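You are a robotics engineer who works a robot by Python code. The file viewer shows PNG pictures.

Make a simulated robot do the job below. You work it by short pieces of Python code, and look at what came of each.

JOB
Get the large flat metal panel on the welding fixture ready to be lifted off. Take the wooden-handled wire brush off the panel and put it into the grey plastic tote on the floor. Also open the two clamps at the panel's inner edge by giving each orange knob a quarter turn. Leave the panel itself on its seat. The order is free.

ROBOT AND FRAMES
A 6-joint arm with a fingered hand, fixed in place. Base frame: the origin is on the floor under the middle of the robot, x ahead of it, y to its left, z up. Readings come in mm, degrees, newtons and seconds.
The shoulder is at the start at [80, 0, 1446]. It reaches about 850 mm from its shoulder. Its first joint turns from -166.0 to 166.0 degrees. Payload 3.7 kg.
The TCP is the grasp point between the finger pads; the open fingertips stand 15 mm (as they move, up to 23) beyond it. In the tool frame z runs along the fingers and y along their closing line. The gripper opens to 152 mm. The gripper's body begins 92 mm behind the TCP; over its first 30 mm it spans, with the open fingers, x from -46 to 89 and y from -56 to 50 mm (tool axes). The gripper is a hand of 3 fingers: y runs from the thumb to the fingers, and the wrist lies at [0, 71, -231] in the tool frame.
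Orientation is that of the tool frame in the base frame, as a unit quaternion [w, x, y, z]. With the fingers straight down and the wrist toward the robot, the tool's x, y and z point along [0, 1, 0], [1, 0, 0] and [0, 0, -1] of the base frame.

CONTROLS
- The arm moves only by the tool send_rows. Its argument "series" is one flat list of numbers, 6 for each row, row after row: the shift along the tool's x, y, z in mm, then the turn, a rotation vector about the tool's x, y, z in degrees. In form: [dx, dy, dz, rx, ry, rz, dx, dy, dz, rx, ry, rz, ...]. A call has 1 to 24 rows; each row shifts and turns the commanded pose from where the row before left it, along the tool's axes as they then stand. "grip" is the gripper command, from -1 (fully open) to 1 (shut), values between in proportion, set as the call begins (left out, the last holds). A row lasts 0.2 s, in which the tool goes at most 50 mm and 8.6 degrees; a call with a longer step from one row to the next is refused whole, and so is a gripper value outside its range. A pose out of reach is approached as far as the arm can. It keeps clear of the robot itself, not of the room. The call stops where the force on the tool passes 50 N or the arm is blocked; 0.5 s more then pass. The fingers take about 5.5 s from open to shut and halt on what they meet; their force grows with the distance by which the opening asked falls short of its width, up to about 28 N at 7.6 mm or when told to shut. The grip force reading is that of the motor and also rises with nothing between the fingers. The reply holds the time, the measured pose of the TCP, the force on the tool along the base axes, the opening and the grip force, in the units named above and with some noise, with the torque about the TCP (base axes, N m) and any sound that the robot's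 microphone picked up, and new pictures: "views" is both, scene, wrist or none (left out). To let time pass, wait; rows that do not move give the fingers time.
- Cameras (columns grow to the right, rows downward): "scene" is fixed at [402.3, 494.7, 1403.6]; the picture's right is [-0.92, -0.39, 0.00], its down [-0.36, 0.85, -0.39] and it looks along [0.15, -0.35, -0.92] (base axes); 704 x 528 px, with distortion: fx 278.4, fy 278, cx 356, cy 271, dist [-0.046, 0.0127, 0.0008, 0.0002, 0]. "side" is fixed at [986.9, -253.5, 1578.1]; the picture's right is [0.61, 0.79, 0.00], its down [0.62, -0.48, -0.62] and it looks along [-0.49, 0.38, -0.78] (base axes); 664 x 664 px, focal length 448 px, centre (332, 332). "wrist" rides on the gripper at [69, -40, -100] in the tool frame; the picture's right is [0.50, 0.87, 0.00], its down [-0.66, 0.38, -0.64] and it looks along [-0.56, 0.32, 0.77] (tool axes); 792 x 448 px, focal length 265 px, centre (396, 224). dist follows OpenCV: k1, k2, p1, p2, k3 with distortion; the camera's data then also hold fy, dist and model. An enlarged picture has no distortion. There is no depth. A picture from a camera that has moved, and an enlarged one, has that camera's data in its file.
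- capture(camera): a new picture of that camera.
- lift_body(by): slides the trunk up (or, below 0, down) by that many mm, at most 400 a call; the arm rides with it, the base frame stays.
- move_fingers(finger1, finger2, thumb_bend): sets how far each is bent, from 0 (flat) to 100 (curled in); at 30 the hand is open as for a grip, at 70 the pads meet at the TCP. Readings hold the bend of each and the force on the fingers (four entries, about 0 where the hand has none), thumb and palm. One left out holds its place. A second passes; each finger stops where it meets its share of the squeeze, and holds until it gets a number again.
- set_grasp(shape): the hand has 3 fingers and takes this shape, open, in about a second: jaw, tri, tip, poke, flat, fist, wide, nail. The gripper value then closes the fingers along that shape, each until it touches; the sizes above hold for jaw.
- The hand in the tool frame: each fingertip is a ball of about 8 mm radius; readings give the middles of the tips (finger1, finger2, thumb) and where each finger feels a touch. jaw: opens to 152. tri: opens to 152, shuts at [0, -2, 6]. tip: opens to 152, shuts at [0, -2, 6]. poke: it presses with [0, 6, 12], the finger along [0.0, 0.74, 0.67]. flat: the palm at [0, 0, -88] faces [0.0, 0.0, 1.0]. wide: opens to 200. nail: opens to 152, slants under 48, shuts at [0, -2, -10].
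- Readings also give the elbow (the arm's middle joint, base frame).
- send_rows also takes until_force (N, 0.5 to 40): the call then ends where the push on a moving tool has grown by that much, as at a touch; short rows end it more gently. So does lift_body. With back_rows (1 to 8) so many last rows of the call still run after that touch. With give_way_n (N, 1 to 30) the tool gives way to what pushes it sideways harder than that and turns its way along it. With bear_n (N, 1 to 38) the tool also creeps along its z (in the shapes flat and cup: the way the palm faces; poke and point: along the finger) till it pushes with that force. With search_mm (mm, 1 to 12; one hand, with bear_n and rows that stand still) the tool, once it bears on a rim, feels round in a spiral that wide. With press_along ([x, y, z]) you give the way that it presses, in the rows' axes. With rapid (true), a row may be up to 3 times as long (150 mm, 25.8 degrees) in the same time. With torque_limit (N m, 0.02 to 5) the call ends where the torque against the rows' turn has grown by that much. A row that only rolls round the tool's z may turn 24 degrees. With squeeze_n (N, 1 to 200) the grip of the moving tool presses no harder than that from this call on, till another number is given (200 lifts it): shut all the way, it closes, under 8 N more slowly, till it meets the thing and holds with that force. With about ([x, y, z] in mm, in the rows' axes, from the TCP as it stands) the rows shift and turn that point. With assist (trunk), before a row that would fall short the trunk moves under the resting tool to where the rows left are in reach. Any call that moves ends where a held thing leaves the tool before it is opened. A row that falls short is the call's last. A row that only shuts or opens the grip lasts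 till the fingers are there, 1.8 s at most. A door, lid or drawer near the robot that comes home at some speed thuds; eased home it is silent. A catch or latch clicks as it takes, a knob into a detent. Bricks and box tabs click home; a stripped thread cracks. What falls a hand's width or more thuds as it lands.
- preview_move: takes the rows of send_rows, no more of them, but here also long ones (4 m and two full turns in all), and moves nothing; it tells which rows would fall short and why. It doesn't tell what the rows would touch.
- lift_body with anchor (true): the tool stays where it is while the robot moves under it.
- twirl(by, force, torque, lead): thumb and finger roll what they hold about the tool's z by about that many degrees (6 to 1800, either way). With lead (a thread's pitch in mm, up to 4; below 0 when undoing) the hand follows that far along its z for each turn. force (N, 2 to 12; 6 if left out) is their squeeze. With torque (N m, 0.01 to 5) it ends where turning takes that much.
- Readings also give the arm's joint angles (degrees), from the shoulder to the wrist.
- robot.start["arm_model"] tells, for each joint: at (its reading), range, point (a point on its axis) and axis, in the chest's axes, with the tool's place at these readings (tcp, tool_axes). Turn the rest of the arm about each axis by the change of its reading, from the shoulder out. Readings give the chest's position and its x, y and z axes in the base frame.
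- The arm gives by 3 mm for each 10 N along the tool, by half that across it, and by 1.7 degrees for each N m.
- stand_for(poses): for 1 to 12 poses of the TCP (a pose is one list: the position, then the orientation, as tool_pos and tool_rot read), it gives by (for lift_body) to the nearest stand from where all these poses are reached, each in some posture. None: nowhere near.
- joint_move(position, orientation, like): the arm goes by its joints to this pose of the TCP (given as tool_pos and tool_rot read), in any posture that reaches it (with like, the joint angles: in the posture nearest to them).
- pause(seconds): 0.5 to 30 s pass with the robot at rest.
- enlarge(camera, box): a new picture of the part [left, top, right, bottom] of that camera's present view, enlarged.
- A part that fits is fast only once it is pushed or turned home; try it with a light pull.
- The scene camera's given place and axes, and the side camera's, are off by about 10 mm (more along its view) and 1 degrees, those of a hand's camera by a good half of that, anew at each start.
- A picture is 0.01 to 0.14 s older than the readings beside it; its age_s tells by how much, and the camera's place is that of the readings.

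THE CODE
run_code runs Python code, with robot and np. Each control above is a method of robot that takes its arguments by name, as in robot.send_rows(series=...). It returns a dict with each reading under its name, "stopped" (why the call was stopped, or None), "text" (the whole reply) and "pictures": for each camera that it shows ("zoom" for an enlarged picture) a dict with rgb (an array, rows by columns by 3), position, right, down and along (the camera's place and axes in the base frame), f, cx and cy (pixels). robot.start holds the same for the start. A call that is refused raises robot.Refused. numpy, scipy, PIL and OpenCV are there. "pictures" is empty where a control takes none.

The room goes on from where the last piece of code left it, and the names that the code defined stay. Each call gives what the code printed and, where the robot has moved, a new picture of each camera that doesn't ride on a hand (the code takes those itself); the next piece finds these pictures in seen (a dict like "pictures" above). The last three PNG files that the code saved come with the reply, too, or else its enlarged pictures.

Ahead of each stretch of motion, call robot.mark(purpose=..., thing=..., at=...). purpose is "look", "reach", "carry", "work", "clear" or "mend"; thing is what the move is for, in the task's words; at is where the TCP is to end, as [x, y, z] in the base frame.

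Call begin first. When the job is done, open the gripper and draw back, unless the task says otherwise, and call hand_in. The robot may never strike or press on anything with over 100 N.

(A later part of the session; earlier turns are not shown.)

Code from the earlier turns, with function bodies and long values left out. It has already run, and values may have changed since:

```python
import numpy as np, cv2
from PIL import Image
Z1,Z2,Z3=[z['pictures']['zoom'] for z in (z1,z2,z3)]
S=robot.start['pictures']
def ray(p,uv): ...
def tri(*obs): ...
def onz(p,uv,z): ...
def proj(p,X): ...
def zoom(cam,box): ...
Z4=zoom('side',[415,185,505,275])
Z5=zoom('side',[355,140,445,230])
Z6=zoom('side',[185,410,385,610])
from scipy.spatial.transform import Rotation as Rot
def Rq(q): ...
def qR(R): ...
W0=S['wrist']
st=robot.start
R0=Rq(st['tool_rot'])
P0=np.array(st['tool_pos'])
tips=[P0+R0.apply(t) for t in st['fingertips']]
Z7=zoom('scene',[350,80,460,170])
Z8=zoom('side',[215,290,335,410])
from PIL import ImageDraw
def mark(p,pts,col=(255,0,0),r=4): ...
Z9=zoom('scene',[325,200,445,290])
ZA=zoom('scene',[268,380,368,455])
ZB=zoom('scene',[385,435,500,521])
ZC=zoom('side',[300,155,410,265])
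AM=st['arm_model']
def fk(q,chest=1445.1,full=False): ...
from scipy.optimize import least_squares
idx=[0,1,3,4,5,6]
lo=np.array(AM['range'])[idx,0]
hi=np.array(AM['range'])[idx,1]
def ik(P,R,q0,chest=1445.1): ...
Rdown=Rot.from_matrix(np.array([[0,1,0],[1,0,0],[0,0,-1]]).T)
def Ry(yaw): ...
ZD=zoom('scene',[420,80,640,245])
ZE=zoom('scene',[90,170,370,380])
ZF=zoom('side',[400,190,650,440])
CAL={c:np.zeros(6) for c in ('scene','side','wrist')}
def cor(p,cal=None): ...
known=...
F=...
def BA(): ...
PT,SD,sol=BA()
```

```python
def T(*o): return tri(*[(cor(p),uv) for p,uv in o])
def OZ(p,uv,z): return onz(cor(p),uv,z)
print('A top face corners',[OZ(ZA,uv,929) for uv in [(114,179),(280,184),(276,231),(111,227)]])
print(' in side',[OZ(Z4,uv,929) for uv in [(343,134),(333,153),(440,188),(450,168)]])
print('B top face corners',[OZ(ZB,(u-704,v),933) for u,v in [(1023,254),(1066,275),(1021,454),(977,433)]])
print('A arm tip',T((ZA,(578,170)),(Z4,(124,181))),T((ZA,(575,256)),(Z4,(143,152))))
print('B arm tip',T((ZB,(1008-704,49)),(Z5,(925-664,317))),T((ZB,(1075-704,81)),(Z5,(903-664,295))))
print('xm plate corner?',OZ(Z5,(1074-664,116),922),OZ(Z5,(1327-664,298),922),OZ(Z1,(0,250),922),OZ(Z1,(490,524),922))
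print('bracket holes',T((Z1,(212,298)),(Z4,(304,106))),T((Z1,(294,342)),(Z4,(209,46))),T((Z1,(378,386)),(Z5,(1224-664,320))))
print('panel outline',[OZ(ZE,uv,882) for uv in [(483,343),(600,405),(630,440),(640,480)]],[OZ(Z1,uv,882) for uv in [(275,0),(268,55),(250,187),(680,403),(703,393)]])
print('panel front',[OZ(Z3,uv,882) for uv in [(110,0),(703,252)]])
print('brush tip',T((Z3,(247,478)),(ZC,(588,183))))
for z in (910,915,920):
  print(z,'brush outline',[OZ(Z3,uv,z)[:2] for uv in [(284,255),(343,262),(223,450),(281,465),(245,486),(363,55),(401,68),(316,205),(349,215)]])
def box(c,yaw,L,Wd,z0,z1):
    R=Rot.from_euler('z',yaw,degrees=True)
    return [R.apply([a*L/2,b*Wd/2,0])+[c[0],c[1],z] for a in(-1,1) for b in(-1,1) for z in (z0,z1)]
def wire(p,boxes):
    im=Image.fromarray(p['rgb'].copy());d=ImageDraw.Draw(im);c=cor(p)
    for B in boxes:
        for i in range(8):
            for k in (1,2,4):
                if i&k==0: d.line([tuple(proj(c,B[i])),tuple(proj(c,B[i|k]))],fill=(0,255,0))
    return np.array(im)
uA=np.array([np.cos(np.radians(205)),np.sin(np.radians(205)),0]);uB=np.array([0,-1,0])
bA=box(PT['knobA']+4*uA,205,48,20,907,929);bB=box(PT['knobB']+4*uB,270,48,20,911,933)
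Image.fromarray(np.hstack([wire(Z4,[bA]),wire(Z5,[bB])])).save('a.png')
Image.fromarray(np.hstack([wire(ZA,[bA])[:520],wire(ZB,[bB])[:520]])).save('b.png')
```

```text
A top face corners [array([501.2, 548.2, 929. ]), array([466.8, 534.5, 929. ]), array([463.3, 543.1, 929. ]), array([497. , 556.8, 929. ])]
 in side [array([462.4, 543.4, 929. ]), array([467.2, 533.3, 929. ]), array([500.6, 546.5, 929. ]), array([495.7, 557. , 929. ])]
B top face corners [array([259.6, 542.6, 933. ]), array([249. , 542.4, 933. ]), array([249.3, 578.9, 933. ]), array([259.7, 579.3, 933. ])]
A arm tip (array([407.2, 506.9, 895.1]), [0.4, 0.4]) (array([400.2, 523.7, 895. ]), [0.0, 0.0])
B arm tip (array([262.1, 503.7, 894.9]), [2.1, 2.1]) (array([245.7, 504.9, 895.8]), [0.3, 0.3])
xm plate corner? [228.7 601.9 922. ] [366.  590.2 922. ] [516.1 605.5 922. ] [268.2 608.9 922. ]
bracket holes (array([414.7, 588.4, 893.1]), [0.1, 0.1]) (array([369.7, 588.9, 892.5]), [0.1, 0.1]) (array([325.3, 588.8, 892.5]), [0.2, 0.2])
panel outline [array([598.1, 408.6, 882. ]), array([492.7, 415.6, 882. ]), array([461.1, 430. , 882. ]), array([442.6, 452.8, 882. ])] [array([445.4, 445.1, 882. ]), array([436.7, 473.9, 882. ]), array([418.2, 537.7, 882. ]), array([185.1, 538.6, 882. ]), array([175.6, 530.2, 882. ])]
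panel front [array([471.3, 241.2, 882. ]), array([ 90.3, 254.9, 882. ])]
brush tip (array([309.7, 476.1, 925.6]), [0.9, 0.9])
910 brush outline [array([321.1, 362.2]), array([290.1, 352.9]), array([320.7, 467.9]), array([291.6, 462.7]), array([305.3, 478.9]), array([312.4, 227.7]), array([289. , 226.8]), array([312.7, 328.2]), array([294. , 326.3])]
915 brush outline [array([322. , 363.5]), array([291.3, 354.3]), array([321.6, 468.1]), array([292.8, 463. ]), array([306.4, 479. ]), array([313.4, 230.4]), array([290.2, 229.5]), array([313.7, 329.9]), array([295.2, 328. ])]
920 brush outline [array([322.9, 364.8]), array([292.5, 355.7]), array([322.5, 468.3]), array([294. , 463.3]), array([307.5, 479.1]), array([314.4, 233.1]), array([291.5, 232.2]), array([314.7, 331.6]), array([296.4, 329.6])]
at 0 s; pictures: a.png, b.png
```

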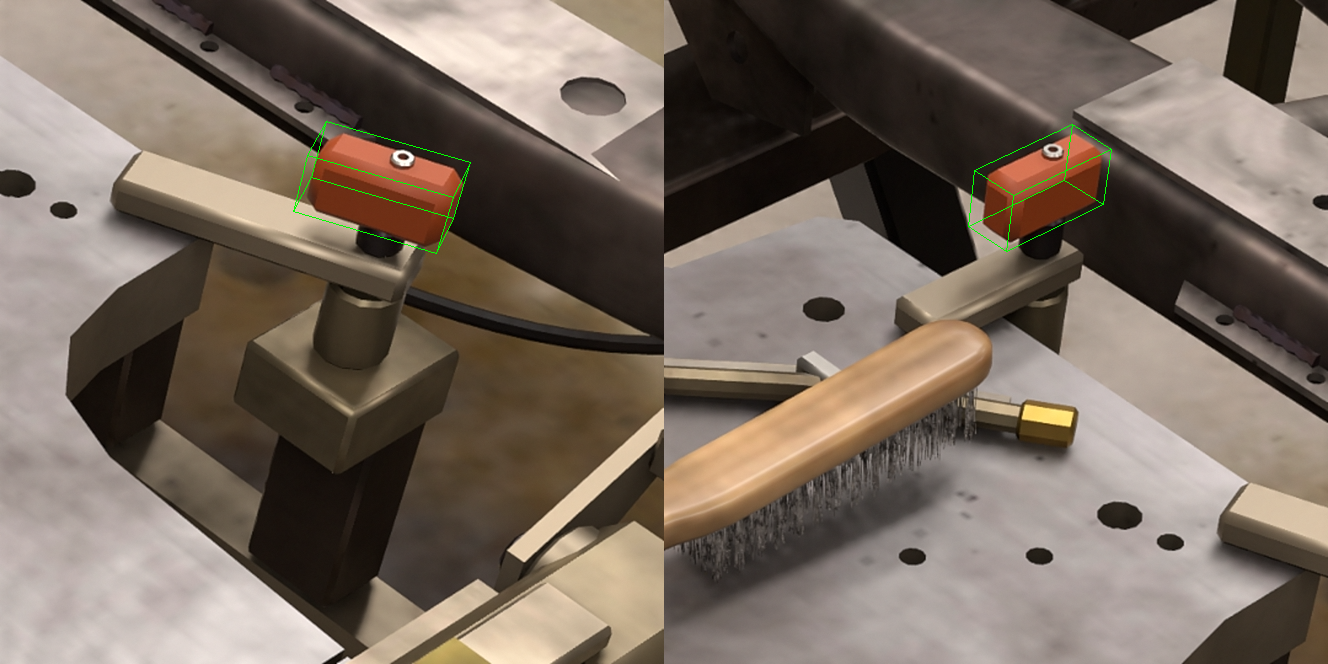

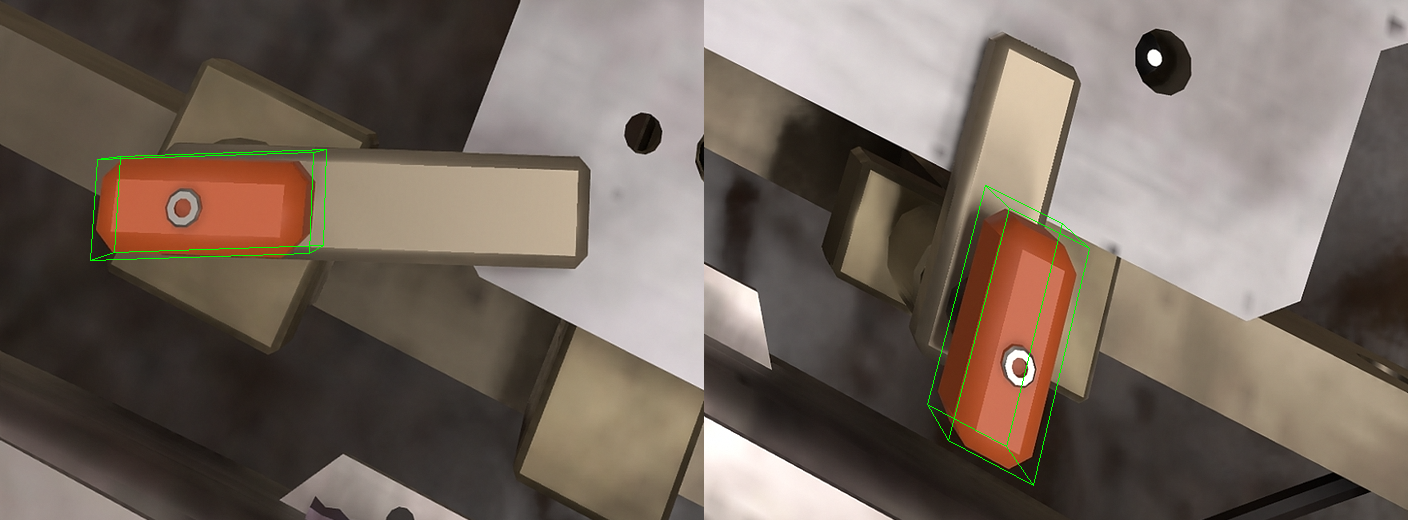

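```python
pt=np.array(AM['point']);ax=np.array(AM['axis']);at=np.array(AM['at'])
Wt=Rdown.inv().apply(pt[5]-np.array(AM['tcp']))
L1=np.linalg.norm(pt[3]-pt[1]);L2=np.linalg.norm(pt[5]-pt[3])
el=lambda v:np.degrees(np.arctan2(v[2],np.hypot(v[0],v[1])))
e1=el(pt[3]-pt[1]);e2=el(pt[5]-pt[3]);print(Wt,L1,L2,e1,e2)
rv=lambda i,a:Rot.from_rotvec(ax[i]/np.linalg.norm(ax[i])*np.radians(a))
a7t=Rdown.inv().apply(ax[6])
wrap=lambda a:(a+180)%360-180
def aik(P,R,chest,flip=False):
    M=R.as_matrix();w=np.array(P)+M@Wt-[79.9,0,chest];d=np.linalg.norm(w)
    if d>L1+L2: return None,d
    az=np.arctan2(w[1],w[0]);e=el(w)
    A=np.degrees(np.arccos((L1*L1+d*d-L2*L2)/(2*L1*d)));B=np.degrees(np.arccos((L2*L2+d*d-L1*L1)/(2*L2*d)))
    u=e-A;f=e+B   # elbow below the line, as at the start
    q=np.zeros(7);q[0]=-np.degrees(az);q[1]=at[1]+u-e1;q[3]=at[3]+(f-u)-(e2-e1)
    p=np.radians(el(ax[4])+f-e2)
    fx=np.array([np.cos(az)*np.cos(p),np.sin(az)*np.cos(p),np.sin(p)]);h=np.array([np.sin(az),-np.cos(az),0])
    a7=M@a7t;n=np.cross(fx,a7);s=np.linalg.norm(n);ang=np.degrees(np.arctan2(s,fx@a7));n/=s
    if not flip: n=-n;ang=-ang
    q[5]=ang;q[4]=np.degrees(np.arctan2(np.cross(h,n)@fx,h@n))
    x=-M[:,0];q[6]=np.degrees(np.arctan2(np.cross(n,x)@a7,n@x))
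    return q,d
print(aik(P0,R0,1445.1),aik([285,380,915],Ry(-60),1445.1))
KA=np.array([484.1,546.8,918]);KB=np.array([255,563.2,922]);hA=201.5;hB=270
Rz=lambda a:Rot.from_euler('z',a,degrees=True)
def Rg(h,roll,al,be):  # roll: heading of tool y from the clamp arm; al: lean of the wrist toward the arm's tip; be: lean to its left
    return Rz(h)*Rot.from_euler('x',-be,degrees=True)*Rot.from_euler('y',al,degrees=True)*Ry(roll)
def check(K,h,roll,al,be,chest,flip,turn=92):
    R=Rg(h,roll,al,be);Q=[];dm=0
    for t in np.linspace(0,turn,9):
        Rt=Rz(t)*R;q,d=aik(K-Rt.apply([0,0,8]),Rt,chest,flip)
        if q is None: return None
        if (q[idx]<lo+2).any() or (q[idx]>hi-2).any(): return None
        if Q and np.abs(q-Q[-1]).max()>50: return None
        Q.append(q);dm=max(dm,d)
    return dm,np.array(Q)
for name,K,h in (('A',KA,hA),('B',KB,hB)):
    print(name)
    for roll in range(-180,180,30):
        out=[]
        for al,be in sorted([(a,b) for a in range(-45,61,5) for b in range(-40,41,10)],key=lambda t:np.hypot(*t)):
            for chest in (1050,1100,1150,1200,1280):
                for flip in (False,True):
                    c=check(K,h,roll,al,be,chest,flip)
                    if c and c[0]<602: out.append((al,be,chest,flip,round(c[0]),c[1][0].round(),c[1][-1].round()))
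            if len(out)>=3: break
        for o in out[:3]: print(roll,*o)
```

```text
[   0.    70.7 -230.6] 343.1199644439245 264.0392016349087 -34.16729332794561 -22.208254861593794
(array([   6.4612584 ,   49.55452361,    0.        ,   26.38269884,
         -4.60378889, -115.68896106,   -6.95791197]), np.float64(603.3803941130337)) (array([-52.97271776,  17.43619459,   0.        ,  83.57786153,
        36.49555818, -84.27139316, 114.73405589]), np.float64(499.1312883439131))
A
-180 50 -10 1200 False 597 [ -64.   67.    0.   35.  -14. -101.   38.] [-44.  66.   0.  38.   6. -91. -70.]
-180 55 -10 1150 False 586 [ -65.   65.    0.   49.  -18. -108.   35.] [-42.  67.   0.  44.  11. -97. -70.]
-180 55 -10 1200 False 592 [ -65.   61.    0.   45.  -18. -102.   37.] [-42.  64.   0.  39.  11. -89. -72.]
-150 50 0 1200 False 593 [ -64.   65.    0.   39.  -24. -106.   15.] [-43.  65.   0.  39.   6. -81. -92.]
-150 55 0 1150 False 584 [ -65.   64.    0.   51.  -29. -111.   12.] [-42.  66.   0.  46.  11. -87. -91.]
-150 55 0 1200 False 590 [ -65.   60.    0.   47.  -27. -105.   15.] [-42.  63.   0.  41.  11. -80. -92.]
-120 45 10 1150 False 596 [ -63.   67.    0.   47.  -34. -112.  -16.] [ -43.   72.    0.   35.    9.  -77. -115.]
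-120 45 10 1200 False 601 [ -63.   63.    0.   44.  -33. -107.  -12.] [ -43.   69.    0.   30.   10.  -70. -116.]
-120 50 0 1150 False 595 [ -67.   69.    0.   37.  -44. -109.  -13.] [ -42.   59.    0.   59.   11.  -77. -114.]
-90 35 10 1050 False 596 [ -64.   82.    0.   35.  -47. -111.  -52.] [ -44.   81.    0.   38.   14.  -77. -142.]
-90 35 10 1100 False 592 [ -64.   75.    0.   39.  -46. -109.  -50.] [ -44.   74.    0.   41.   14.  -75. -143.]
-90 35 10 1150 False 593 [ -64.   70.    0.   39.  -45. -105.  -46.] [ -44.   70.    0.   41.   14.  -70. -144.]
-60 45 10 1050 False 573 [-67.  65.   0.  64. -64. -96. -80.] [ -38.   69.    0.   53.   41.  -69. -169.]
-60 45 20 1050 False 599 [-65.  62.   0.  72. -57. -98. -77.] [ -38.   78.    0.   32.   44.  -68. -170.]
-60 50 10 1050 False 567 [-69.  62.   0.  66. -68. -94. -77.] [ -37.   66.    0.   56.   45.  -67. -168.]
30 30 -20 1050 False 588 [-65.  69.   0.  58. -30. -73. 169.] [-40.  76.   0.  43.  63. -99.  81.]
30 35 -20 1050 False 588 [-66.  65.   0.  66. -31. -71. 167.] [-39.  75.   0.  42.  68. -98.  78.]
30 30 -30 1050 False 583 [-67.  74.   0.  46. -37. -71. 168.] [-41.  68.   0.  60.  60. -99.  80.]
60 30 -30 1050 False 589 [-65.  78.   0.  41. -17. -78. 138.] [ -43.   76.    0.   46.   49. -113.   51.]
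60 30 -30 1100 False 586 [-65.  72.   0.  44. -17. -75. 139.] [ -43.   70.    0.   48.   48. -110.   48.]
60 30 -30 1150 False 587 [-65.  68.   0.  43. -18. -70. 141.] [ -43.   66.    0.   48.   47. -106.   44.]
90 35 -30 1150 False 593 [-64.  71.   0.  38.  -7. -80. 111.] [ -44.   69.    0.   42.   32. -112.   12.]
90 35 -30 1200 False 597 [-64.  68.   0.  34.  -7. -73. 112.] [ -44.   66.    0.   38.   31. -106.    8.]
90 40 -30 1150 False 590 [-64.  65.   0.  50.  -8. -82. 108.] [ -42.   69.    0.   41.   36. -111.    8.]
120 45 -30 1200 False 598 [-65.  67.   0.  33.  -8. -83.  84.] [ -43.   62.    0.   45.   20. -105.  -23.]
120 50 -30 1150 False 582 [-65.  64.   0.  50. -10. -93.  80.] [ -42.   65.    0.   47.   25. -110.  -25.]
120 50 -30 1200 False 588 [-65.  61.   0.  46. -10. -86.  81.] [ -42.   62.    0.   43.   24. -103.  -28.]
150 50 -20 1200 False 593 [-64.  65.   0.  39.  -9. -95.  60.] [-43.  65.   0.  38.  12. -98. -49.]
150 55 -20 1150 False 588 [ -65.   63.    0.   52.  -13. -102.   57.] [ -41.   67.    0.   43.   17. -103.  -50.]
150 55 -20 1200 False 594 [-65.  59.   0.  49. -12. -95.  58.] [-41.  64.   0.  38.  17. -96. -52.]
B
-180 45 -20 1280 False 595 [ -77.   33.    0.   90.  -20. -112.  -23.] [ -59.   59.    0.   37.   15.  -82. -124.]
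-180 40 -30 1280 False 555 [ -83.   35.    0.   85.  -32. -112.  -22.] [ -58.   47.    0.   62.   16.  -83. -122.]
-180 35 -40 1280 False 520 [ -87.   37.    0.   78.  -44. -111.  -19.] [ -58.   37.    0.   76.   17.  -77. -121.]
-150 30 -20 1280 False 534 [ -83.   41.    0.   76.  -43. -112.  -49.] [ -61.   44.    0.   71.   14.  -78. -143.]
-150 35 -10 1280 False 575 [ -78.   40.    0.   81.  -31. -112.  -50.] [ -62.   54.    0.   52.   13.  -80. -144.]
-150 25 -30 1280 False 544 [ -87.   44.    0.   67.  -54. -111.  -45.] [ -61.   35.    0.   84.   14.  -70. -142.]
-120 5 0 1280 False 600 [ -79.   65.    0.   31.  -38. -103.  -76.] [ -72.   48.    0.   68.   -3.  -79. -169.]
-120 10 0 1280 False 580 [ -78.   57.    0.   48.  -37. -107.  -79.] [ -70.   50.    0.   65.    2.  -79. -169.]
-120 5 -10 1280 False 597 [ -83.   62.    0.   35.  -47. -104.  -73.] [ -70.   40.    0.   81.    1.  -74. -168.]
-30 20 -40 1050 False 520 [-88.  46.   0. 106. -34. -78. 170.] [ -52.   58.    0.   76.   84. -100.  107.]
-30 25 -40 1050 False 538 [-86.  43.   0. 110. -30. -75. 170.] [ -51.   60.    0.   69.   88. -101.  105.]
-30 30 -40 1050 False 555 [-85.  40.   0. 114. -26. -72. 169.] [ -51.   62.    0.   62.   92. -103.  102.]
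0 0 -10 1280 False 593 [-75.  45.   0.  74.   2. -78. 162.] [ -65.   61.    0.   39.   42. -108.   70.]
0 -5 -10 1280 False 582 [-76.  49.   0.  67.   0. -79. 162.] [ -67.   58.    0.   47.   38. -109.   73.]
0 -10 -10 1280 False 572 [-76.  53.   0.  58.  -2. -80. 163.] [ -69.   55.    0.   53.   33. -109.   75.]
30 -10 -40 1280 False 566 [-85.  50.   0.  57. -16. -80. 137.] [ -65.   37.    0.   84.   33. -112.   41.]
30 -15 -40 1280 False 586 [-86.  56.   0.  44. -18. -79. 141.] [ -68.   36.    0.   87.   28. -110.   44.]
120 35 -40 1280 False 576 [ -80.   34.    0.   87.   -4. -111.   34.] [ -59.   52.    0.   51.   12. -104.  -75.]
120 40 -40 1280 False 593 [ -78.   31.    0.   92.   -2. -108.   30.] [ -58.   57.    0.   39.   15. -100.  -80.]
150 45 -30 1280 False 599 [ -77.   32.    0.   91.   -9. -112.    3.] [ -58.   61.    0.   33.   13.  -89. -103.]
150 40 -40 1280 False 559 [ -83.   33.    0.   87.  -22. -112.    5.] [ -58.   47.    0.   60.   15.  -91. -100.]
150 45 -40 1280 False 577 [ -81.   30.    0.   91.  -20. -108.    2.] [ -56.   51.    0.   50.   19.  -89. -105.]
at 0 s; pictures: none, as the robot has not moved
```

```python
def elb(Q,chest): return round(min(chest+L1*np.sin(np.radians(q[1]-at[1]+e1)) for q in Q))
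for name,K,h,rolls,chests in (('A',KA,hA,(-90,-85,-80),(1120,1150,1180,1210)),('B',KB,hB,(-150,-140,-100,-90,20,30),(1200,1250,1300,1350,1400))):
    print(name)
    for roll in rolls:
      for be in (-10,-5,0,5,10):
        done=False
        for al in sorted(range(-45,51,5),key=abs):
            for chest in chests:
                c=check(K,h,roll,al,be,chest,False,96)
                if c and c[0]<601: print(roll,'be',be,'al',al,chest,round(c[0]),c[1][0].round(),c[1][-1].round(),'elbow z',elb(c[1],chest));done=True
            if done: break
for ch in (1250,1300,1350,1400,1445):
    q,d=aik([300,370,920],Ry(178),ch);print('brush',ch,q.round(),round(d),elb([q],ch))
for ch in (640,680):
    print('tote',aik([531,-128,45],Ry(90),ch))
```

```text
A
-90 be -5 al 50 1120 596 [ -70.   69.    0.   35.  -66. -103.  -42.] [ -40.   55.    0.   67.   28.  -64. -148.] elbow z 906
-90 be -5 al 50 1150 600 [ -70.   68.    0.   31.  -65. -101.  -37.] [ -40.   53.    0.   66.   29.  -61. -151.] elbow z 923
-90 be 0 al 45 1120 594 [ -68.   71.    0.   37.  -60. -105.  -45.] [ -41.   60.    0.   61.   24.  -69. -147.] elbow z 930
-90 be 0 al 45 1150 597 [ -68.   69.    0.   35.  -59. -103.  -41.] [ -41.   58.    0.   60.   24.  -65. -149.] elbow z 945
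-90 be 0 al 45 1180 601 [ -68.   68.    0.   30.  -58. -100.  -36.] [ -41.   56.    0.   58.   25.  -61. -151.] elbow z 962
-90 be 5 al 40 1120 593 [ -66.   72.    0.   39.  -53. -106.  -47.] [ -42.   66.    0.   51.   20.  -71. -147.] elbow z 955
-90 be 5 al 40 1150 594 [ -66.   70.    0.   37.  -52. -104.  -44.] [ -42.   64.    0.   50.   21.  -68. -148.] elbow z 969
-90 be 5 al 40 1180 597 [ -66.   68.    0.   34.  -51. -101.  -40.] [ -42.   62.    0.   48.   21.  -64. -150.] elbow z 986
-90 be 10 al 35 1120 598 [ -64.   73.    0.   39.  -46. -108.  -49.] [ -43.   75.    0.   34.   17.  -70. -149.] elbow z 983
-90 be 10 al 35 1150 598 [ -64.   70.    0.   39.  -45. -105.  -46.] [ -43.   73.    0.   33.   18.  -67. -150.] elbow z 996
-90 be 10 al 35 1180 600 [ -64.   68.    0.   37.  -44. -103.  -44.] [ -43.   71.    0.   31.   18.  -63. -151.] elbow z 1012
-85 be -5 al 50 1120 594 [ -70.   68.    0.   38.  -69. -102.  -47.] [ -39.   55.    0.   67.   32.  -62. -154.] elbow z 902
-85 be -5 al 50 1150 597 [ -70.   66.    0.   34.  -68. -100.  -43.] [ -39.   52.    0.   65.   33.  -59. -157.] elbow z 919
-85 be 0 al 45 1120 592 [ -68.   69.    0.   40.  -62. -103.  -50.] [ -41.   60.    0.   61.   27.  -67. -152.] elbow z 925
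-85 be 0 al 45 1150 594 [ -68.   67.    0.   37.  -61. -101.  -46.] [ -41.   57.    0.   60.   28.  -64. -154.] elbow z 941
-85 be 0 al 45 1180 598 [-68.  66.   0.  33. -61. -99. -41.] [ -41.   55.    0.   58.   29.  -60. -157.] elbow z 958
-85 be 5 al 35 1120 600 [ -65.   76.    0.   31.  -51. -104.  -51.] [ -43.   68.    0.   49.   19.  -71. -153.] elbow z 970
-85 be 10 al 35 1120 596 [ -64.   72.    0.   42.  -48. -106.  -54.] [ -43.   74.    0.   36.   21.  -69. -154.] elbow z 976
-85 be 10 al 35 1150 597 [ -64.   69.    0.   42.  -48. -104.  -51.] [ -43.   72.    0.   35.   21.  -66. -155.] elbow z 990
-85 be 10 al 35 1180 599 [ -64.   67.    0.   40.  -47. -101.  -48.] [ -43.   70.    0.   32.   22.  -62. -157.] elbow z 1005
-80 be -10 al 50 1120 600 [-71.  70.   0.  31. -74. -99. -50.] [ -39.   52.    0.   71.   36.  -58. -163.] elbow z 891
-80 be -5 al 45 1120 599 [ -70.   71.    0.   33.  -68. -100.  -53.] [ -40.   56.    0.   67.   31.  -64. -160.] elbow z 913
-80 be 0 al 40 1120 597 [ -68.   73.    0.   34.  -61. -102.  -55.] [ -42.   61.    0.   60.   26.  -68. -158.] elbow z 937
-80 be 0 al 40 1150 600 [ -68.   71.    0.   32.  -60. -100.  -51.] [ -42.   59.    0.   59.   27.  -65. -160.] elbow z 952
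-80 be 5 al 35 1120 596 [ -65.   74.    0.   35.  -54. -103.  -57.] [ -43.   68.    0.   49.   23.  -70. -158.] elbow z 964
-80 be 5 al 35 1150 598 [ -65.   72.    0.   34.  -53. -101.  -54.] [ -43.   65.    0.   48.   23.  -67. -160.] elbow z 978
-80 be 5 al 35 1180 600 [-65.  70.   0.  31. -53. -98. -51.] [ -43.   63.    0.   47.   24.  -63. -162.] elbow z 994
-80 be 10 al 35 1120 595 [ -64.   70.    0.   45.  -50. -105.  -59.] [ -42.   74.    0.   37.   24.  -68. -159.] elbow z 970
-80 be 10 al 35 1150 596 [ -64.   67.    0.   44.  -50. -102.  -56.] [ -42.   71.    0.   36.   25.  -65. -161.] elbow z 984
-80 be 10 al 35 1180 598 [ -64.   65.    0.   43.  -49. -100.  -53.] [ -42.   69.    0.   33.   26.  -61. -163.] elbow z 999
B
-150 be -10 al 15 1350 600 [ -80.   58.    0.   31.  -32. -104.  -39.] [ -69.   43.    0.   62.   -5.  -70. -142.] elbow z 1117
-150 be -5 al 20 1350 583 [ -78.   51.    0.   46.  -28. -106.  -44.] [ -68.   50.    0.   48.   -3.  -70. -143.] elbow z 1133
-150 be -5 al 20 1400 601 [-78.  54.   0.  30. -27. -94. -38.] [ -68.   52.    0.   34.   -3.  -57. -143.] elbow z 1182
-150 be 0 al 15 1300 593 [ -76.   60.    0.   39.  -25. -113.  -49.] [ -71.   54.    0.   52.  -10.  -80. -143.] elbow z 1123
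-150 be 5 al 15 1300 598 [ -74.   63.    0.   34.  -21. -111.  -49.] [ -72.   60.    0.   39.  -12.  -78. -142.] elbow z 1157
-140 be -10 al 10 1300 600 [ -81.   62.    0.   32.  -39. -108.  -52.] [ -70.   42.    0.   74.   -4.  -75. -152.] elbow z 1068
-140 be -5 al 15 1300 581 [ -79.   56.    0.   48.  -35. -111.  -58.] [ -69.   48.    0.   64.   -2.  -78. -153.] elbow z 1087
-140 be -5 al 15 1350 595 [ -79.   56.    0.   37.  -33. -102.  -51.] [ -69.   46.    0.   56.   -2.  -69. -153.] elbow z 1127
-140 be 0 al 15 1300 584 [ -77.   57.    0.   45.  -30. -111.  -59.] [ -70.   53.    0.   55.   -4.  -78. -153.] elbow z 1110
-140 be 0 al 15 1350 598 [ -77.   57.    0.   34.  -28. -101.  -53.] [ -70.   51.    0.   47.   -4.  -69. -152.] elbow z 1151
-140 be 5 al 15 1300 589 [ -75.   59.    0.   42.  -25. -110.  -60.] [ -71.   58.    0.   44.   -6.  -77. -152.] elbow z 1137
20 be -10 al -10 1300 597 [-74.  55.   0.  50.  11. -80. 143.] [ -70.   62.    0.   35.   24. -112.   49.] elbow z 1130
brush 1250 [ -68.   31.    0.  109.  -42. -116. -137.] 413 975
brush 1300 [ -68.   26.    0.  105.  -40. -109. -131.] 428 1008
brush 1350 [ -68.   22.    0.   99.  -38. -102. -124.] 448 1046
brush 1400 [ -68.   19.    0.   92.  -37.  -94. -118.] 473 1089
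brush 1445 [ -68.   18.    0.   84.  -37.  -87. -113.] 498 1131
tote (array([  7.23910452,  31.17711321,   0.        ,  46.39285639,
       -41.10978316, -75.8818909 , -87.3982354 ]), np.float64(582.7193664192052))
tote (None, np.float64(608.5341896721991))
at 0 s; pictures: none, as the robot has not moved
```

```python
from scipy.spatial.transform import Slerp
cur=dict(st)
def pose(r=None):
    r=r or cur;return np.array(r['tool_pos'],float),Rq(r['tool_rot'])
def rows_for(poses,start=None):
    P,R=start or pose();out=[]
    for p,r in poses:
        out+=list(R.inv().apply(np.array(p)-P))+list(np.degrees((R.inv()*r).as_rotvec()));P,R=np.array(p),r
    return [round(float(v),3) for v in out]
def steps(rows):
    a=np.array(rows).reshape(-1,6);return len(a),np.linalg.norm(a[:,:3],axis=1).max().round(1),np.linalg.norm(a[:,3:],axis=1).max().round(2)
def line(a,b,n,ease=True):
    s=Slerp([0,1],Rot.concatenate([a[1],b[1]]));ts=np.arange(1,n+1)/n
    if ease: ts=.5*ts+.5*(3*ts**2-2*ts**3)
    return [(np.array(a[0])+(np.array(b[0])-a[0])*t,s(min(t,1))) for t in ts]
def upd(r,show=True):
    global cur;cur=r
    if show: print(r['text'])
    return r
def go(poses,**k): return upd(robot.send_rows(series=rows_for(poses),**k))
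Ppre=np.array([300,388,985.]);Rb=Ry(178.5)
q1,d=aik(Ppre,Rb,1445);q0,_=aik(P0,R0,1445.1);print(q1.round(),d)
path=[]
for t in np.arange(1,25)/24:
    p,r=fk(q0+(q1-q0)*t);path.append((p,r))
    if round(t*24)%3==0: print(p.round(),r.apply([0,0,1]).round(2),[(p+r.apply(x)).round() for x in st['fingertips']])
path[-1]=(Ppre,Rb)
rows=rows_for(path);print(steps(rows));print(robot.preview_move(series=rows)['text'])
```

```text
[ -69.   23.    0.   91.  -38.  -96. -120.] 476.3775140899178
[556.  22. 920.] [ 0.08  0.09 -0.99] [array([568., 105., 923.]), array([623., -30., 915.]), array([479.,  -8., 906.])]
[557. 106. 923.] [ 0.1   0.19 -0.98] [array([536., 187., 930.]), array([639.,  83., 921.]), array([498.,  49., 900.])]
[538. 185. 928.] [ 0.07  0.26 -0.96] [array([487., 251., 936.]), array([622., 196., 931.]), array([507., 111., 901.])]
[502. 254. 935.] [-0.    0.28 -0.96] [array([429., 294., 942.]), array([575., 296., 942.]), array([503., 174., 906.])]
[455. 308. 944.] [-0.07  0.26 -0.96] [array([371., 318., 947.]), array([505., 376., 953.]), array([488., 235., 917.])]
[402. 348. 955.] [-0.1   0.18 -0.98] [array([321., 325., 953.]), array([423., 430., 962.]), array([462., 292., 933.])]
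[349. 374. 968.] [-0.08  0.09 -0.99] [array([283., 323., 963.]), array([338., 458., 971.]), array([427., 343., 954.])]
[300. 388. 985.] [ 0.  0. -1.] [array([256., 316., 979.]), array([260., 463., 979.]), array([385., 386., 980.])]
(24, np.float64(28.3), np.float64(7.72))
every row is in reach
fingertips at the last pose, as now bent (base frame): [[257.0, 316.0, 980.0], [261.0, 462.0, 980.0], [385.0, 386.0, 980.0]]
at 0 s; pictures: scene, side
```

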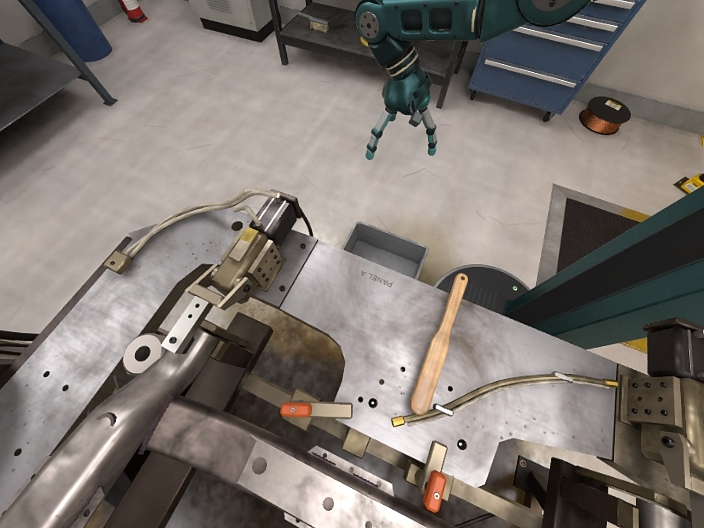

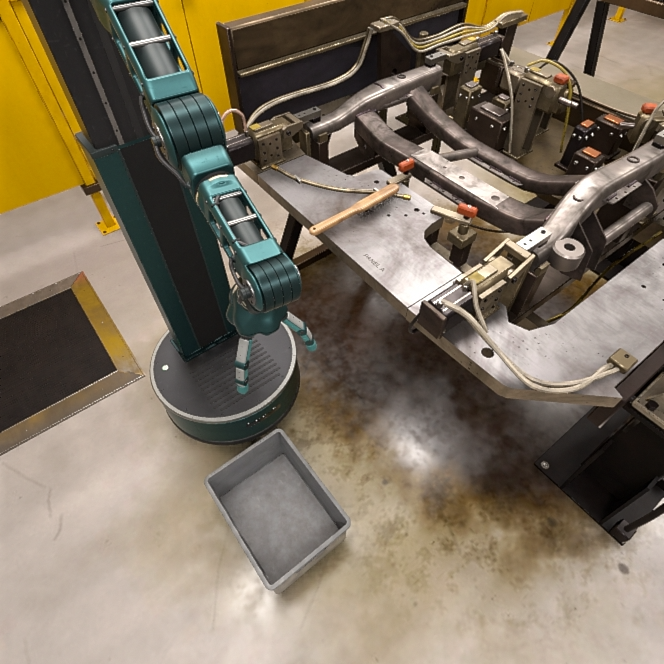

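```python
path2=[]
for i,(p,r) in enumerate(path):
    t=(i+1)/24;s=np.sin(np.pi*t)
    path2.append((p+np.array([-15,-8,42])*s,r))
qs=np.array([aik(p,r,1445)[0] for p,r in path2]);print(qs[:,5].round())
rows=rows_for(path2);pv=robot.preview_move(series=rows)['text'];print(steps(rows),pv)
if 'every row is in reach' in pv:
    robot.mark(purpose='reach',thing='wooden-handled wire brush',at=[300,390,920])
    r=go(path2,grip=-0.25,views='wrist')
    W1=r['pictures']['wrist'];W1['cam']='wrist';r1=r
    Image.fromarray(W1['rgb']).resize((1584,896),Image.LANCZOS).save('a.png')
```

```text
[-118. -120. -120. -121. -121. -121. -121. -120. -120. -119. -118. -117.
 -116. -114. -113. -111. -110. -108. -106. -104. -102. -100.  -98.  -96.]
(24, np.float64(27.7), np.float64(7.72)) would fall short: row 1, 3 (row 1: joint 5 at its end (1 is at the shoulder); short by 9.0 mm and 3.0 degrees; another posture of the arm reaches the last pose; with assist the robot looks for a place from which the rows are in reach)
fingertips at the last pose, as now bent (base frame): [[256.0, 316.0, 980.0], [260.0, 462.0, 980.0], [384.0, 386.0, 980.0]]
at 0 s; pictures: scene, side
```

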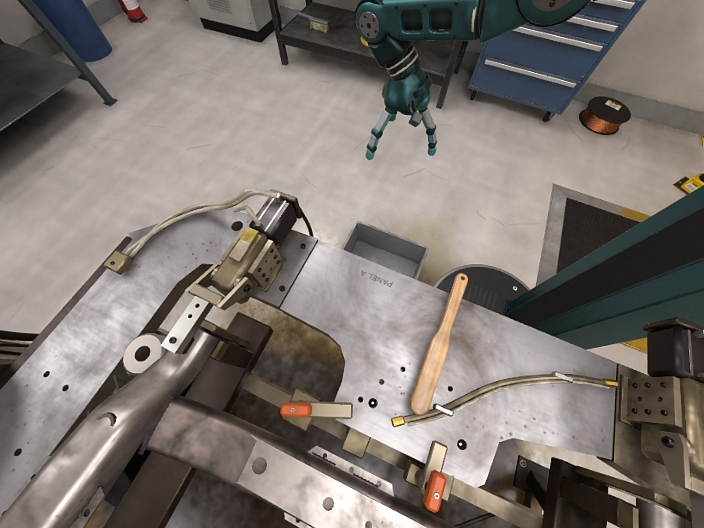

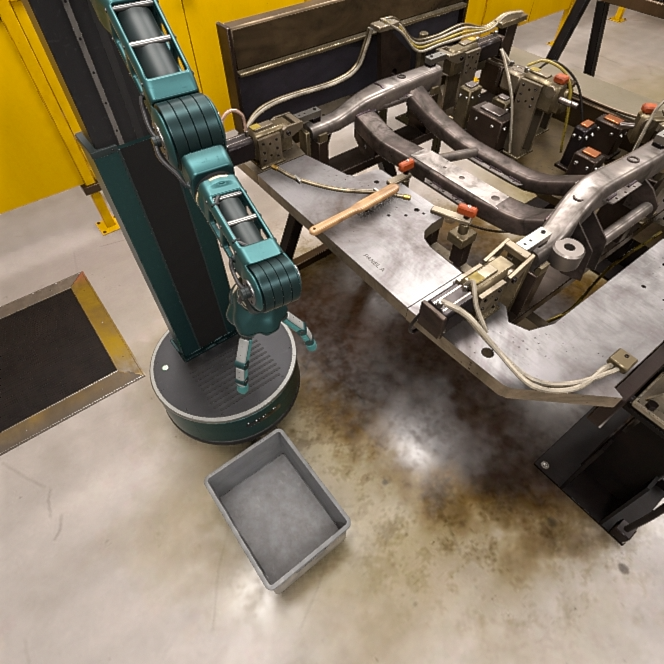

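```python
path2=[]
for t in np.arange(1,25)/24:
    q=q0+(q1-q0)*t+np.array([0,4.5,0,0,0,0,0])*np.sin(np.pi*t)
    p,r=fk(q);path2.append((p,r))
    if round(t*24)%2==0: print(p.round(),[(p+r.apply(np.array(x)*[.7,.7,2])).round() for x in st['fingertips']])
path2[-1]=(Ppre,Rb)
print('clamp end',T((ZE,(480,74)),(ZF,(106,297))),T((ZE,(524,77)),(ZF,(62,295))),T((ZE,(460,56)),(ZF,(123,337))),'side block',OZ(ZE,(489,222),930),OZ(ZE,(445,293),930),OZ(ZE,(498,224),890))
rows=rows_for(path2);pv=robot.preview_move(series=rows)['text'];print(steps(rows),pv)
```

```text
[562.  -6. 930.] [array([578.,  51., 923.]), array([604., -48., 919.]), array([505., -20., 914.])]
[579.  52. 940.] [array([581., 112., 936.]), array([631.,  23., 931.]), array([530.,  25., 919.])]
[585. 112. 951.] [array([571., 170., 949.]), array([643.,  97., 945.]), array([546.,  74., 925.])]
[579. 170. 961.] [array([550., 223., 959.]), array([639., 172., 958.]), array([552., 124., 933.])]
[562. 225. 969.] [array([520., 268., 966.]), array([620., 243., 969.]), array([549., 174., 940.])]
[535. 274. 976.] [array([484., 304., 971.]), array([586., 306., 978.]), array([537., 221., 946.])]
[501. 314. 980.] [array([444., 331., 972.]), array([542., 359., 982.]), array([518., 264., 952.])]
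[461. 346. 982.] [array([402., 347., 972.]), array([489., 399., 984.]), array([492., 301., 956.])]
[419. 368. 982.] [array([362., 354., 971.]), array([433., 427., 983.]), array([461., 331., 960.])]
[377. 382. 982.] [array([326., 354., 970.]), array([376., 443., 980.]), array([428., 356., 963.])]
[337. 388. 983.] [array([295., 348., 970.]), array([321., 446., 976.]), array([393., 374., 968.])]
[300. 388. 985.] [array([269., 338., 974.]), array([272., 440., 973.]), array([359., 386., 974.])]
clamp end (array([674. , 236. , 973.6]), [0.2, 0.2]) (array([647.8, 219.7, 964.2]), [1.6, 1.6]) (array([702.5, 223.3, 967. ]), [1.0, 1.0]) side block [624.2 330.3 930. ] [624.8 394.2 930. ] [635.  315.1 890. ]
(24, np.float64(30.7), np.float64(7.83)) every row is in reach
fingertips at the last pose, as now bent (base frame): [[257.0, 316.0, 979.0], [261.0, 462.0, 979.0], [385.0, 386.0, 979.0]]
at 0 s; pictures: scene, side
```

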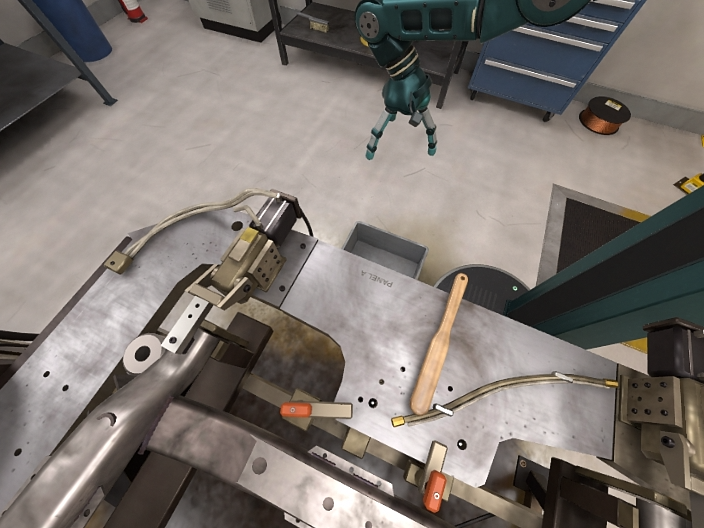

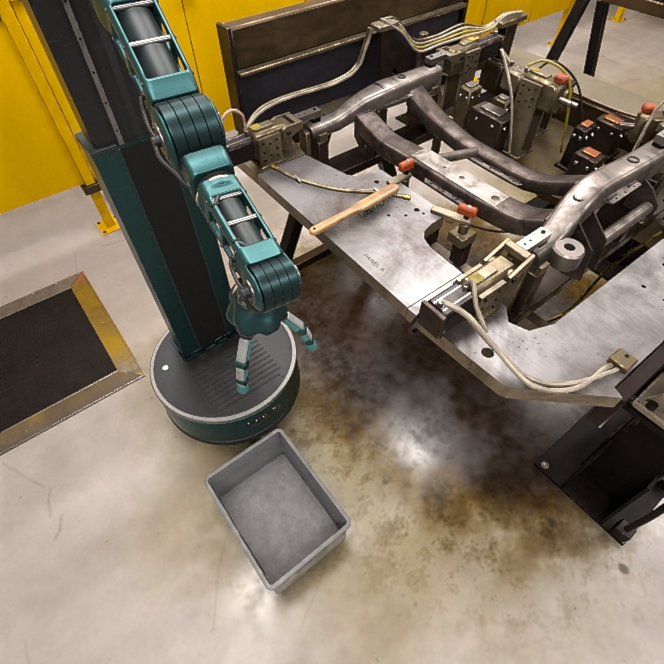

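```python
path2=[];dmin=1e9
for t in np.arange(1,25)/24:
    s=1-(1-t)**2
    w=np.array([t-.3*t*(1-t),s,0,s,s,t*t,t+.3*t*(1-t)])
    p,r=fk(q0+(q1-q0)*w+np.array([0,1,0,0,0,1,0])*np.sin(np.pi*t));path2.append((p,r))
    tp=[(p+r.apply(np.array(x)*[.8,.8,2])).round() for x in st['fingertips']]
    dmin=min(dmin,*[np.linalg.norm(x[:2]-[648,220]) for x in tp])
    if round(t*24)%2==0: print(p.round(),r.apply([0,0,1]).round(2),tp)
path2[-1]=(Ppre,Rb)
rows=rows_for(path2);print(dmin,steps(rows))
```

```text
[555. -27. 924.] [ 0.09  0.04 -1.  ] [array([573.,  39., 917.]), array([604., -74., 915.]), array([491., -44., 907.])]
[566.  12. 930.] [ 0.14  0.09 -0.99] [array([567.,  80., 925.]), array([626., -21., 924.]), array([510., -21., 908.])]
[568.  53. 939.] [ 0.17  0.14 -0.98] [array([552., 119., 933.]), array([635.,  37., 936.]), array([524.,   8., 914.])]
[561.  96. 947.] [ 0.16  0.18 -0.97] [array([528., 156., 941.]), array([630.,  98., 947.]), array([531.,  41., 921.])]
[547. 139. 956.] [ 0.14  0.2  -0.97] [array([500., 188., 948.]), array([613., 158., 957.]), array([532.,  78., 930.])]
[525. 181. 964.] [ 0.11  0.21 -0.97] [array([468., 216., 953.]), array([584., 216., 966.]), array([528., 117., 939.])]
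[498. 221. 971.] [ 0.07  0.21 -0.98] [array([434., 240., 958.]), array([546., 270., 972.]), array([517., 159., 948.])]
[466. 258. 976.] [ 0.03  0.18 -0.98] [array([400., 261., 963.]), array([501., 318., 976.]), array([500., 203., 956.])]
[431. 294. 980.] [ 0.    0.15 -0.99] [array([366., 279., 966.]), array([449., 360., 978.]), array([478., 247., 963.])]
[391. 327. 983.] [-0.01  0.1  -1.  ] [array([332., 296., 969.]), array([392., 396., 978.]), array([449., 293., 968.])]
[348. 358. 985.] [-0.02  0.05 -1.  ] [array([299., 313., 972.]), array([332., 425., 976.]), array([412., 340., 972.])]
[300. 388. 985.] [ 0.  0. -1.] [array([265., 331., 974.]), array([268., 448., 973.]), array([368., 386., 974.])]
57.688820407423826 (24, np.float64(28.4), np.float64(8.15))
at 0 s; pictures: none, as the robot has not moved
```

```python
pv=robot.preview_move(series=rows)['text'];print(pv)
if 'every row is in reach' in pv:
    robot.mark(purpose='reach',thing='wooden-handled wire brush',at=[300,390,920])
    r=go(path2,grip=-0.25,views='wrist')
    W1=r['pictures']['wrist'];W1['cam']='wrist';r1=r
    Image.fromarray(W1['rgb']).resize((1584,896),Image.LANCZOS).save('a.png')
```

```text
every row is in reach
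fingertips at the last pose, as now bent (base frame): [[257.0, 316.0, 980.0], [261.0, 462.0, 980.0], [385.0, 386.0, 980.0]]
t: 5.5
tool_pos: [301.7, 390.4, 984.0]
tool_rot: [0.001, -0.697, 0.717, -0.001]
wrist_force: [-0.1, 0.5, -0.3]
moment: [0.04, 0.01, -0.03]
width: 93.8
gripper_force: 0.0
shape: jaw
bend: [45.0, 45.0, 45.0]
finger forces: [0.1, 0.1, 0.1, 0.0, 0.0, 0.1]
fingertips: [[47.7, 27.8, 6.2], [-49.0, 28.3, 6.1], [0.0, -55.3, 5.9]]
joint angles: [-69.1, 23.0, 0.0, 90.0, -37.7, -95.9, -119.1]
elbow: [137.4, 156.5, 1143.1]
joints allow a turn about the tool's z of: [30.0, -50.0]
trunk travel left (down, up): [-806.0, 34.0]
chest position: [-0.1, 0.7, 1445.1]
chest axes: [[1.0, 0.0, -0.0002], [0.0, 1.0, -0.0001], [0.0002, 0.0001, 1.0]]
at 5 s; pictures: scene, side, a.png
```

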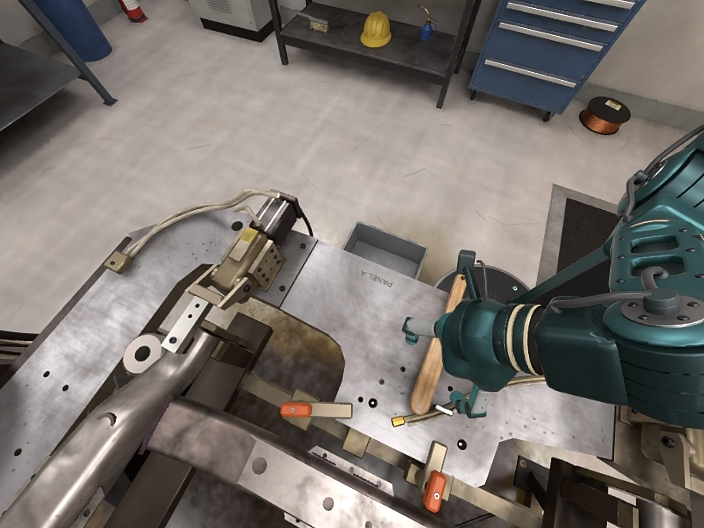

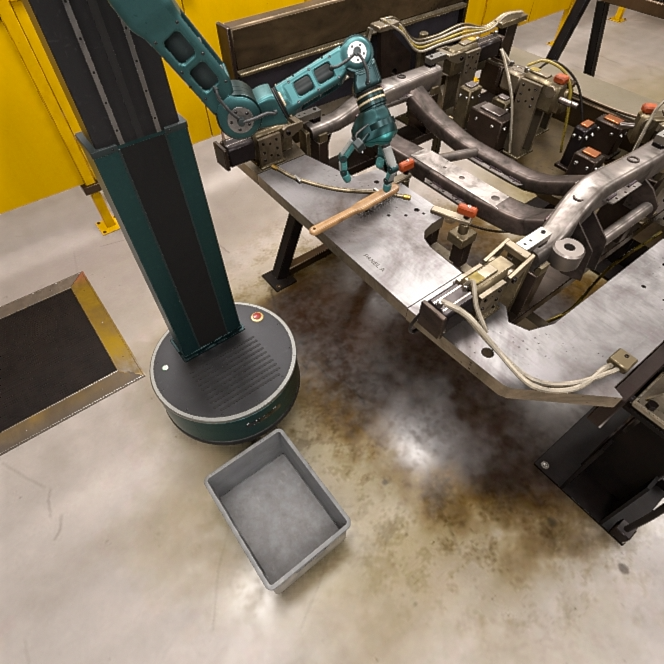

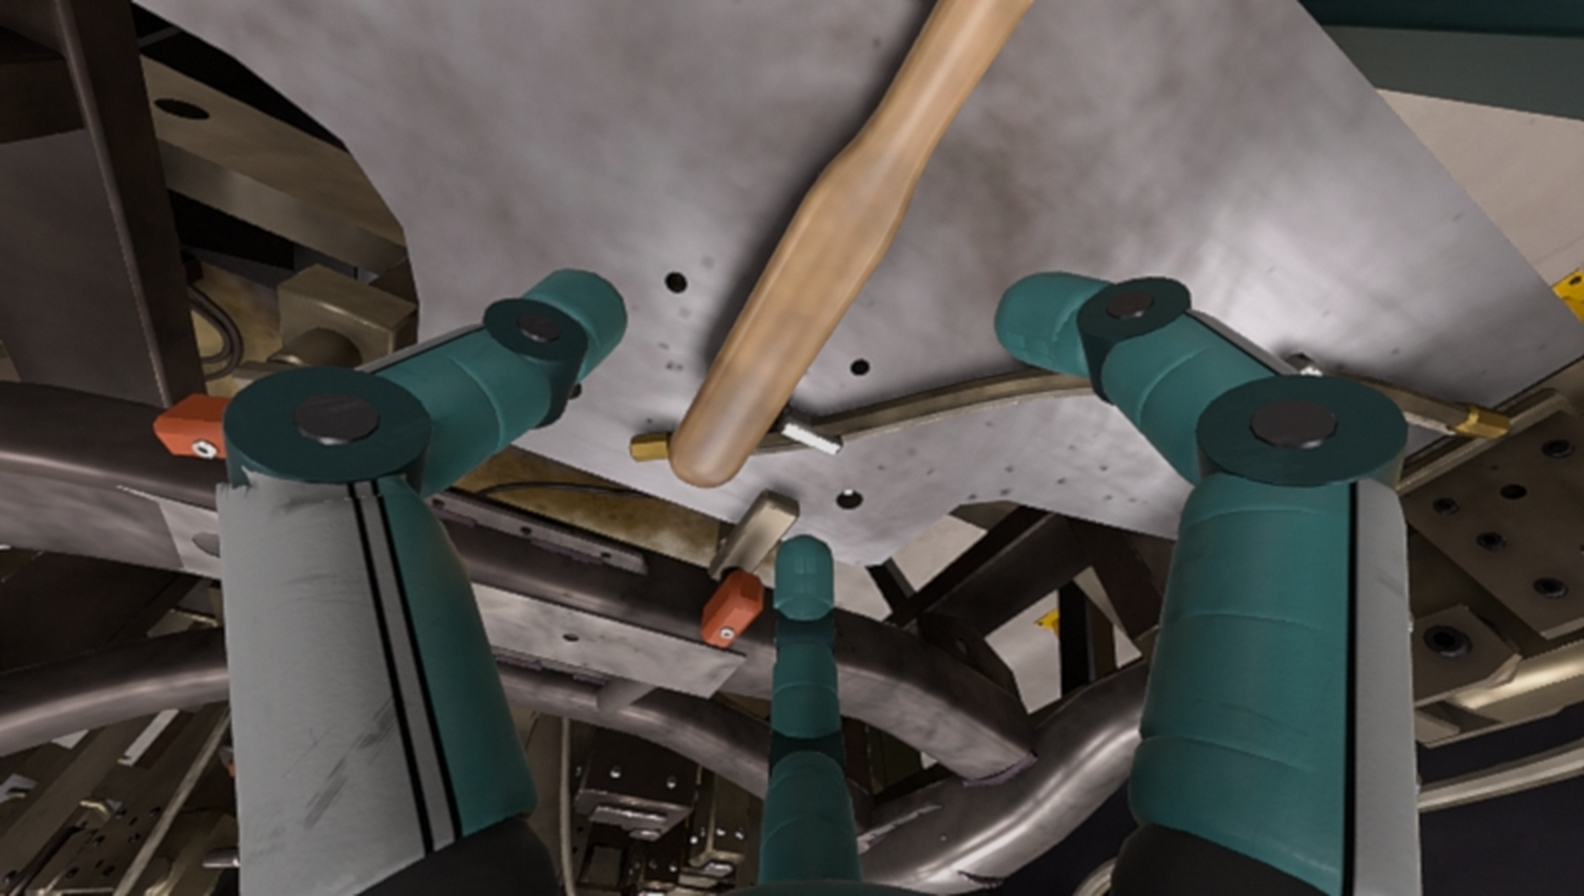

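```python
def zoom(cam,box):
    p=robot.enlarge(camera=cam,box=box)['pictures']['zoom'];p['cam']=cam;return p
def tipsof(r):
    P,R=pose(r);return [P+R.apply(t) for t in r['fingertips']]
tips1=tipsof(r1)
for n in ('knobA','knobB','p1','p5'): print(n,proj(cor(W1),PT[n])*2)
print([proj(cor(W1),t)*2 for t in tips1])
ZG=zoom('side',[320,105,420,205]);ZH=zoom('scene',[380,270,560,430])
mark(cor(ZG),tips1).save('a.png');mark(cor(ZH),tips1).save('b.png')
```

```text
knobA [174.87160017 455.15621314]
knobB [720.17104417 641.79137866]
p1 [665.38569094 282.07491369]
p5 [844.83463776 504.72016811]
[array([1040.64792686,  323.82513906]), array([805.5366898 , 569.28506448]), array([584.42812761, 322.54690794])]
at 5 s; pictures: a.png, b.png
```

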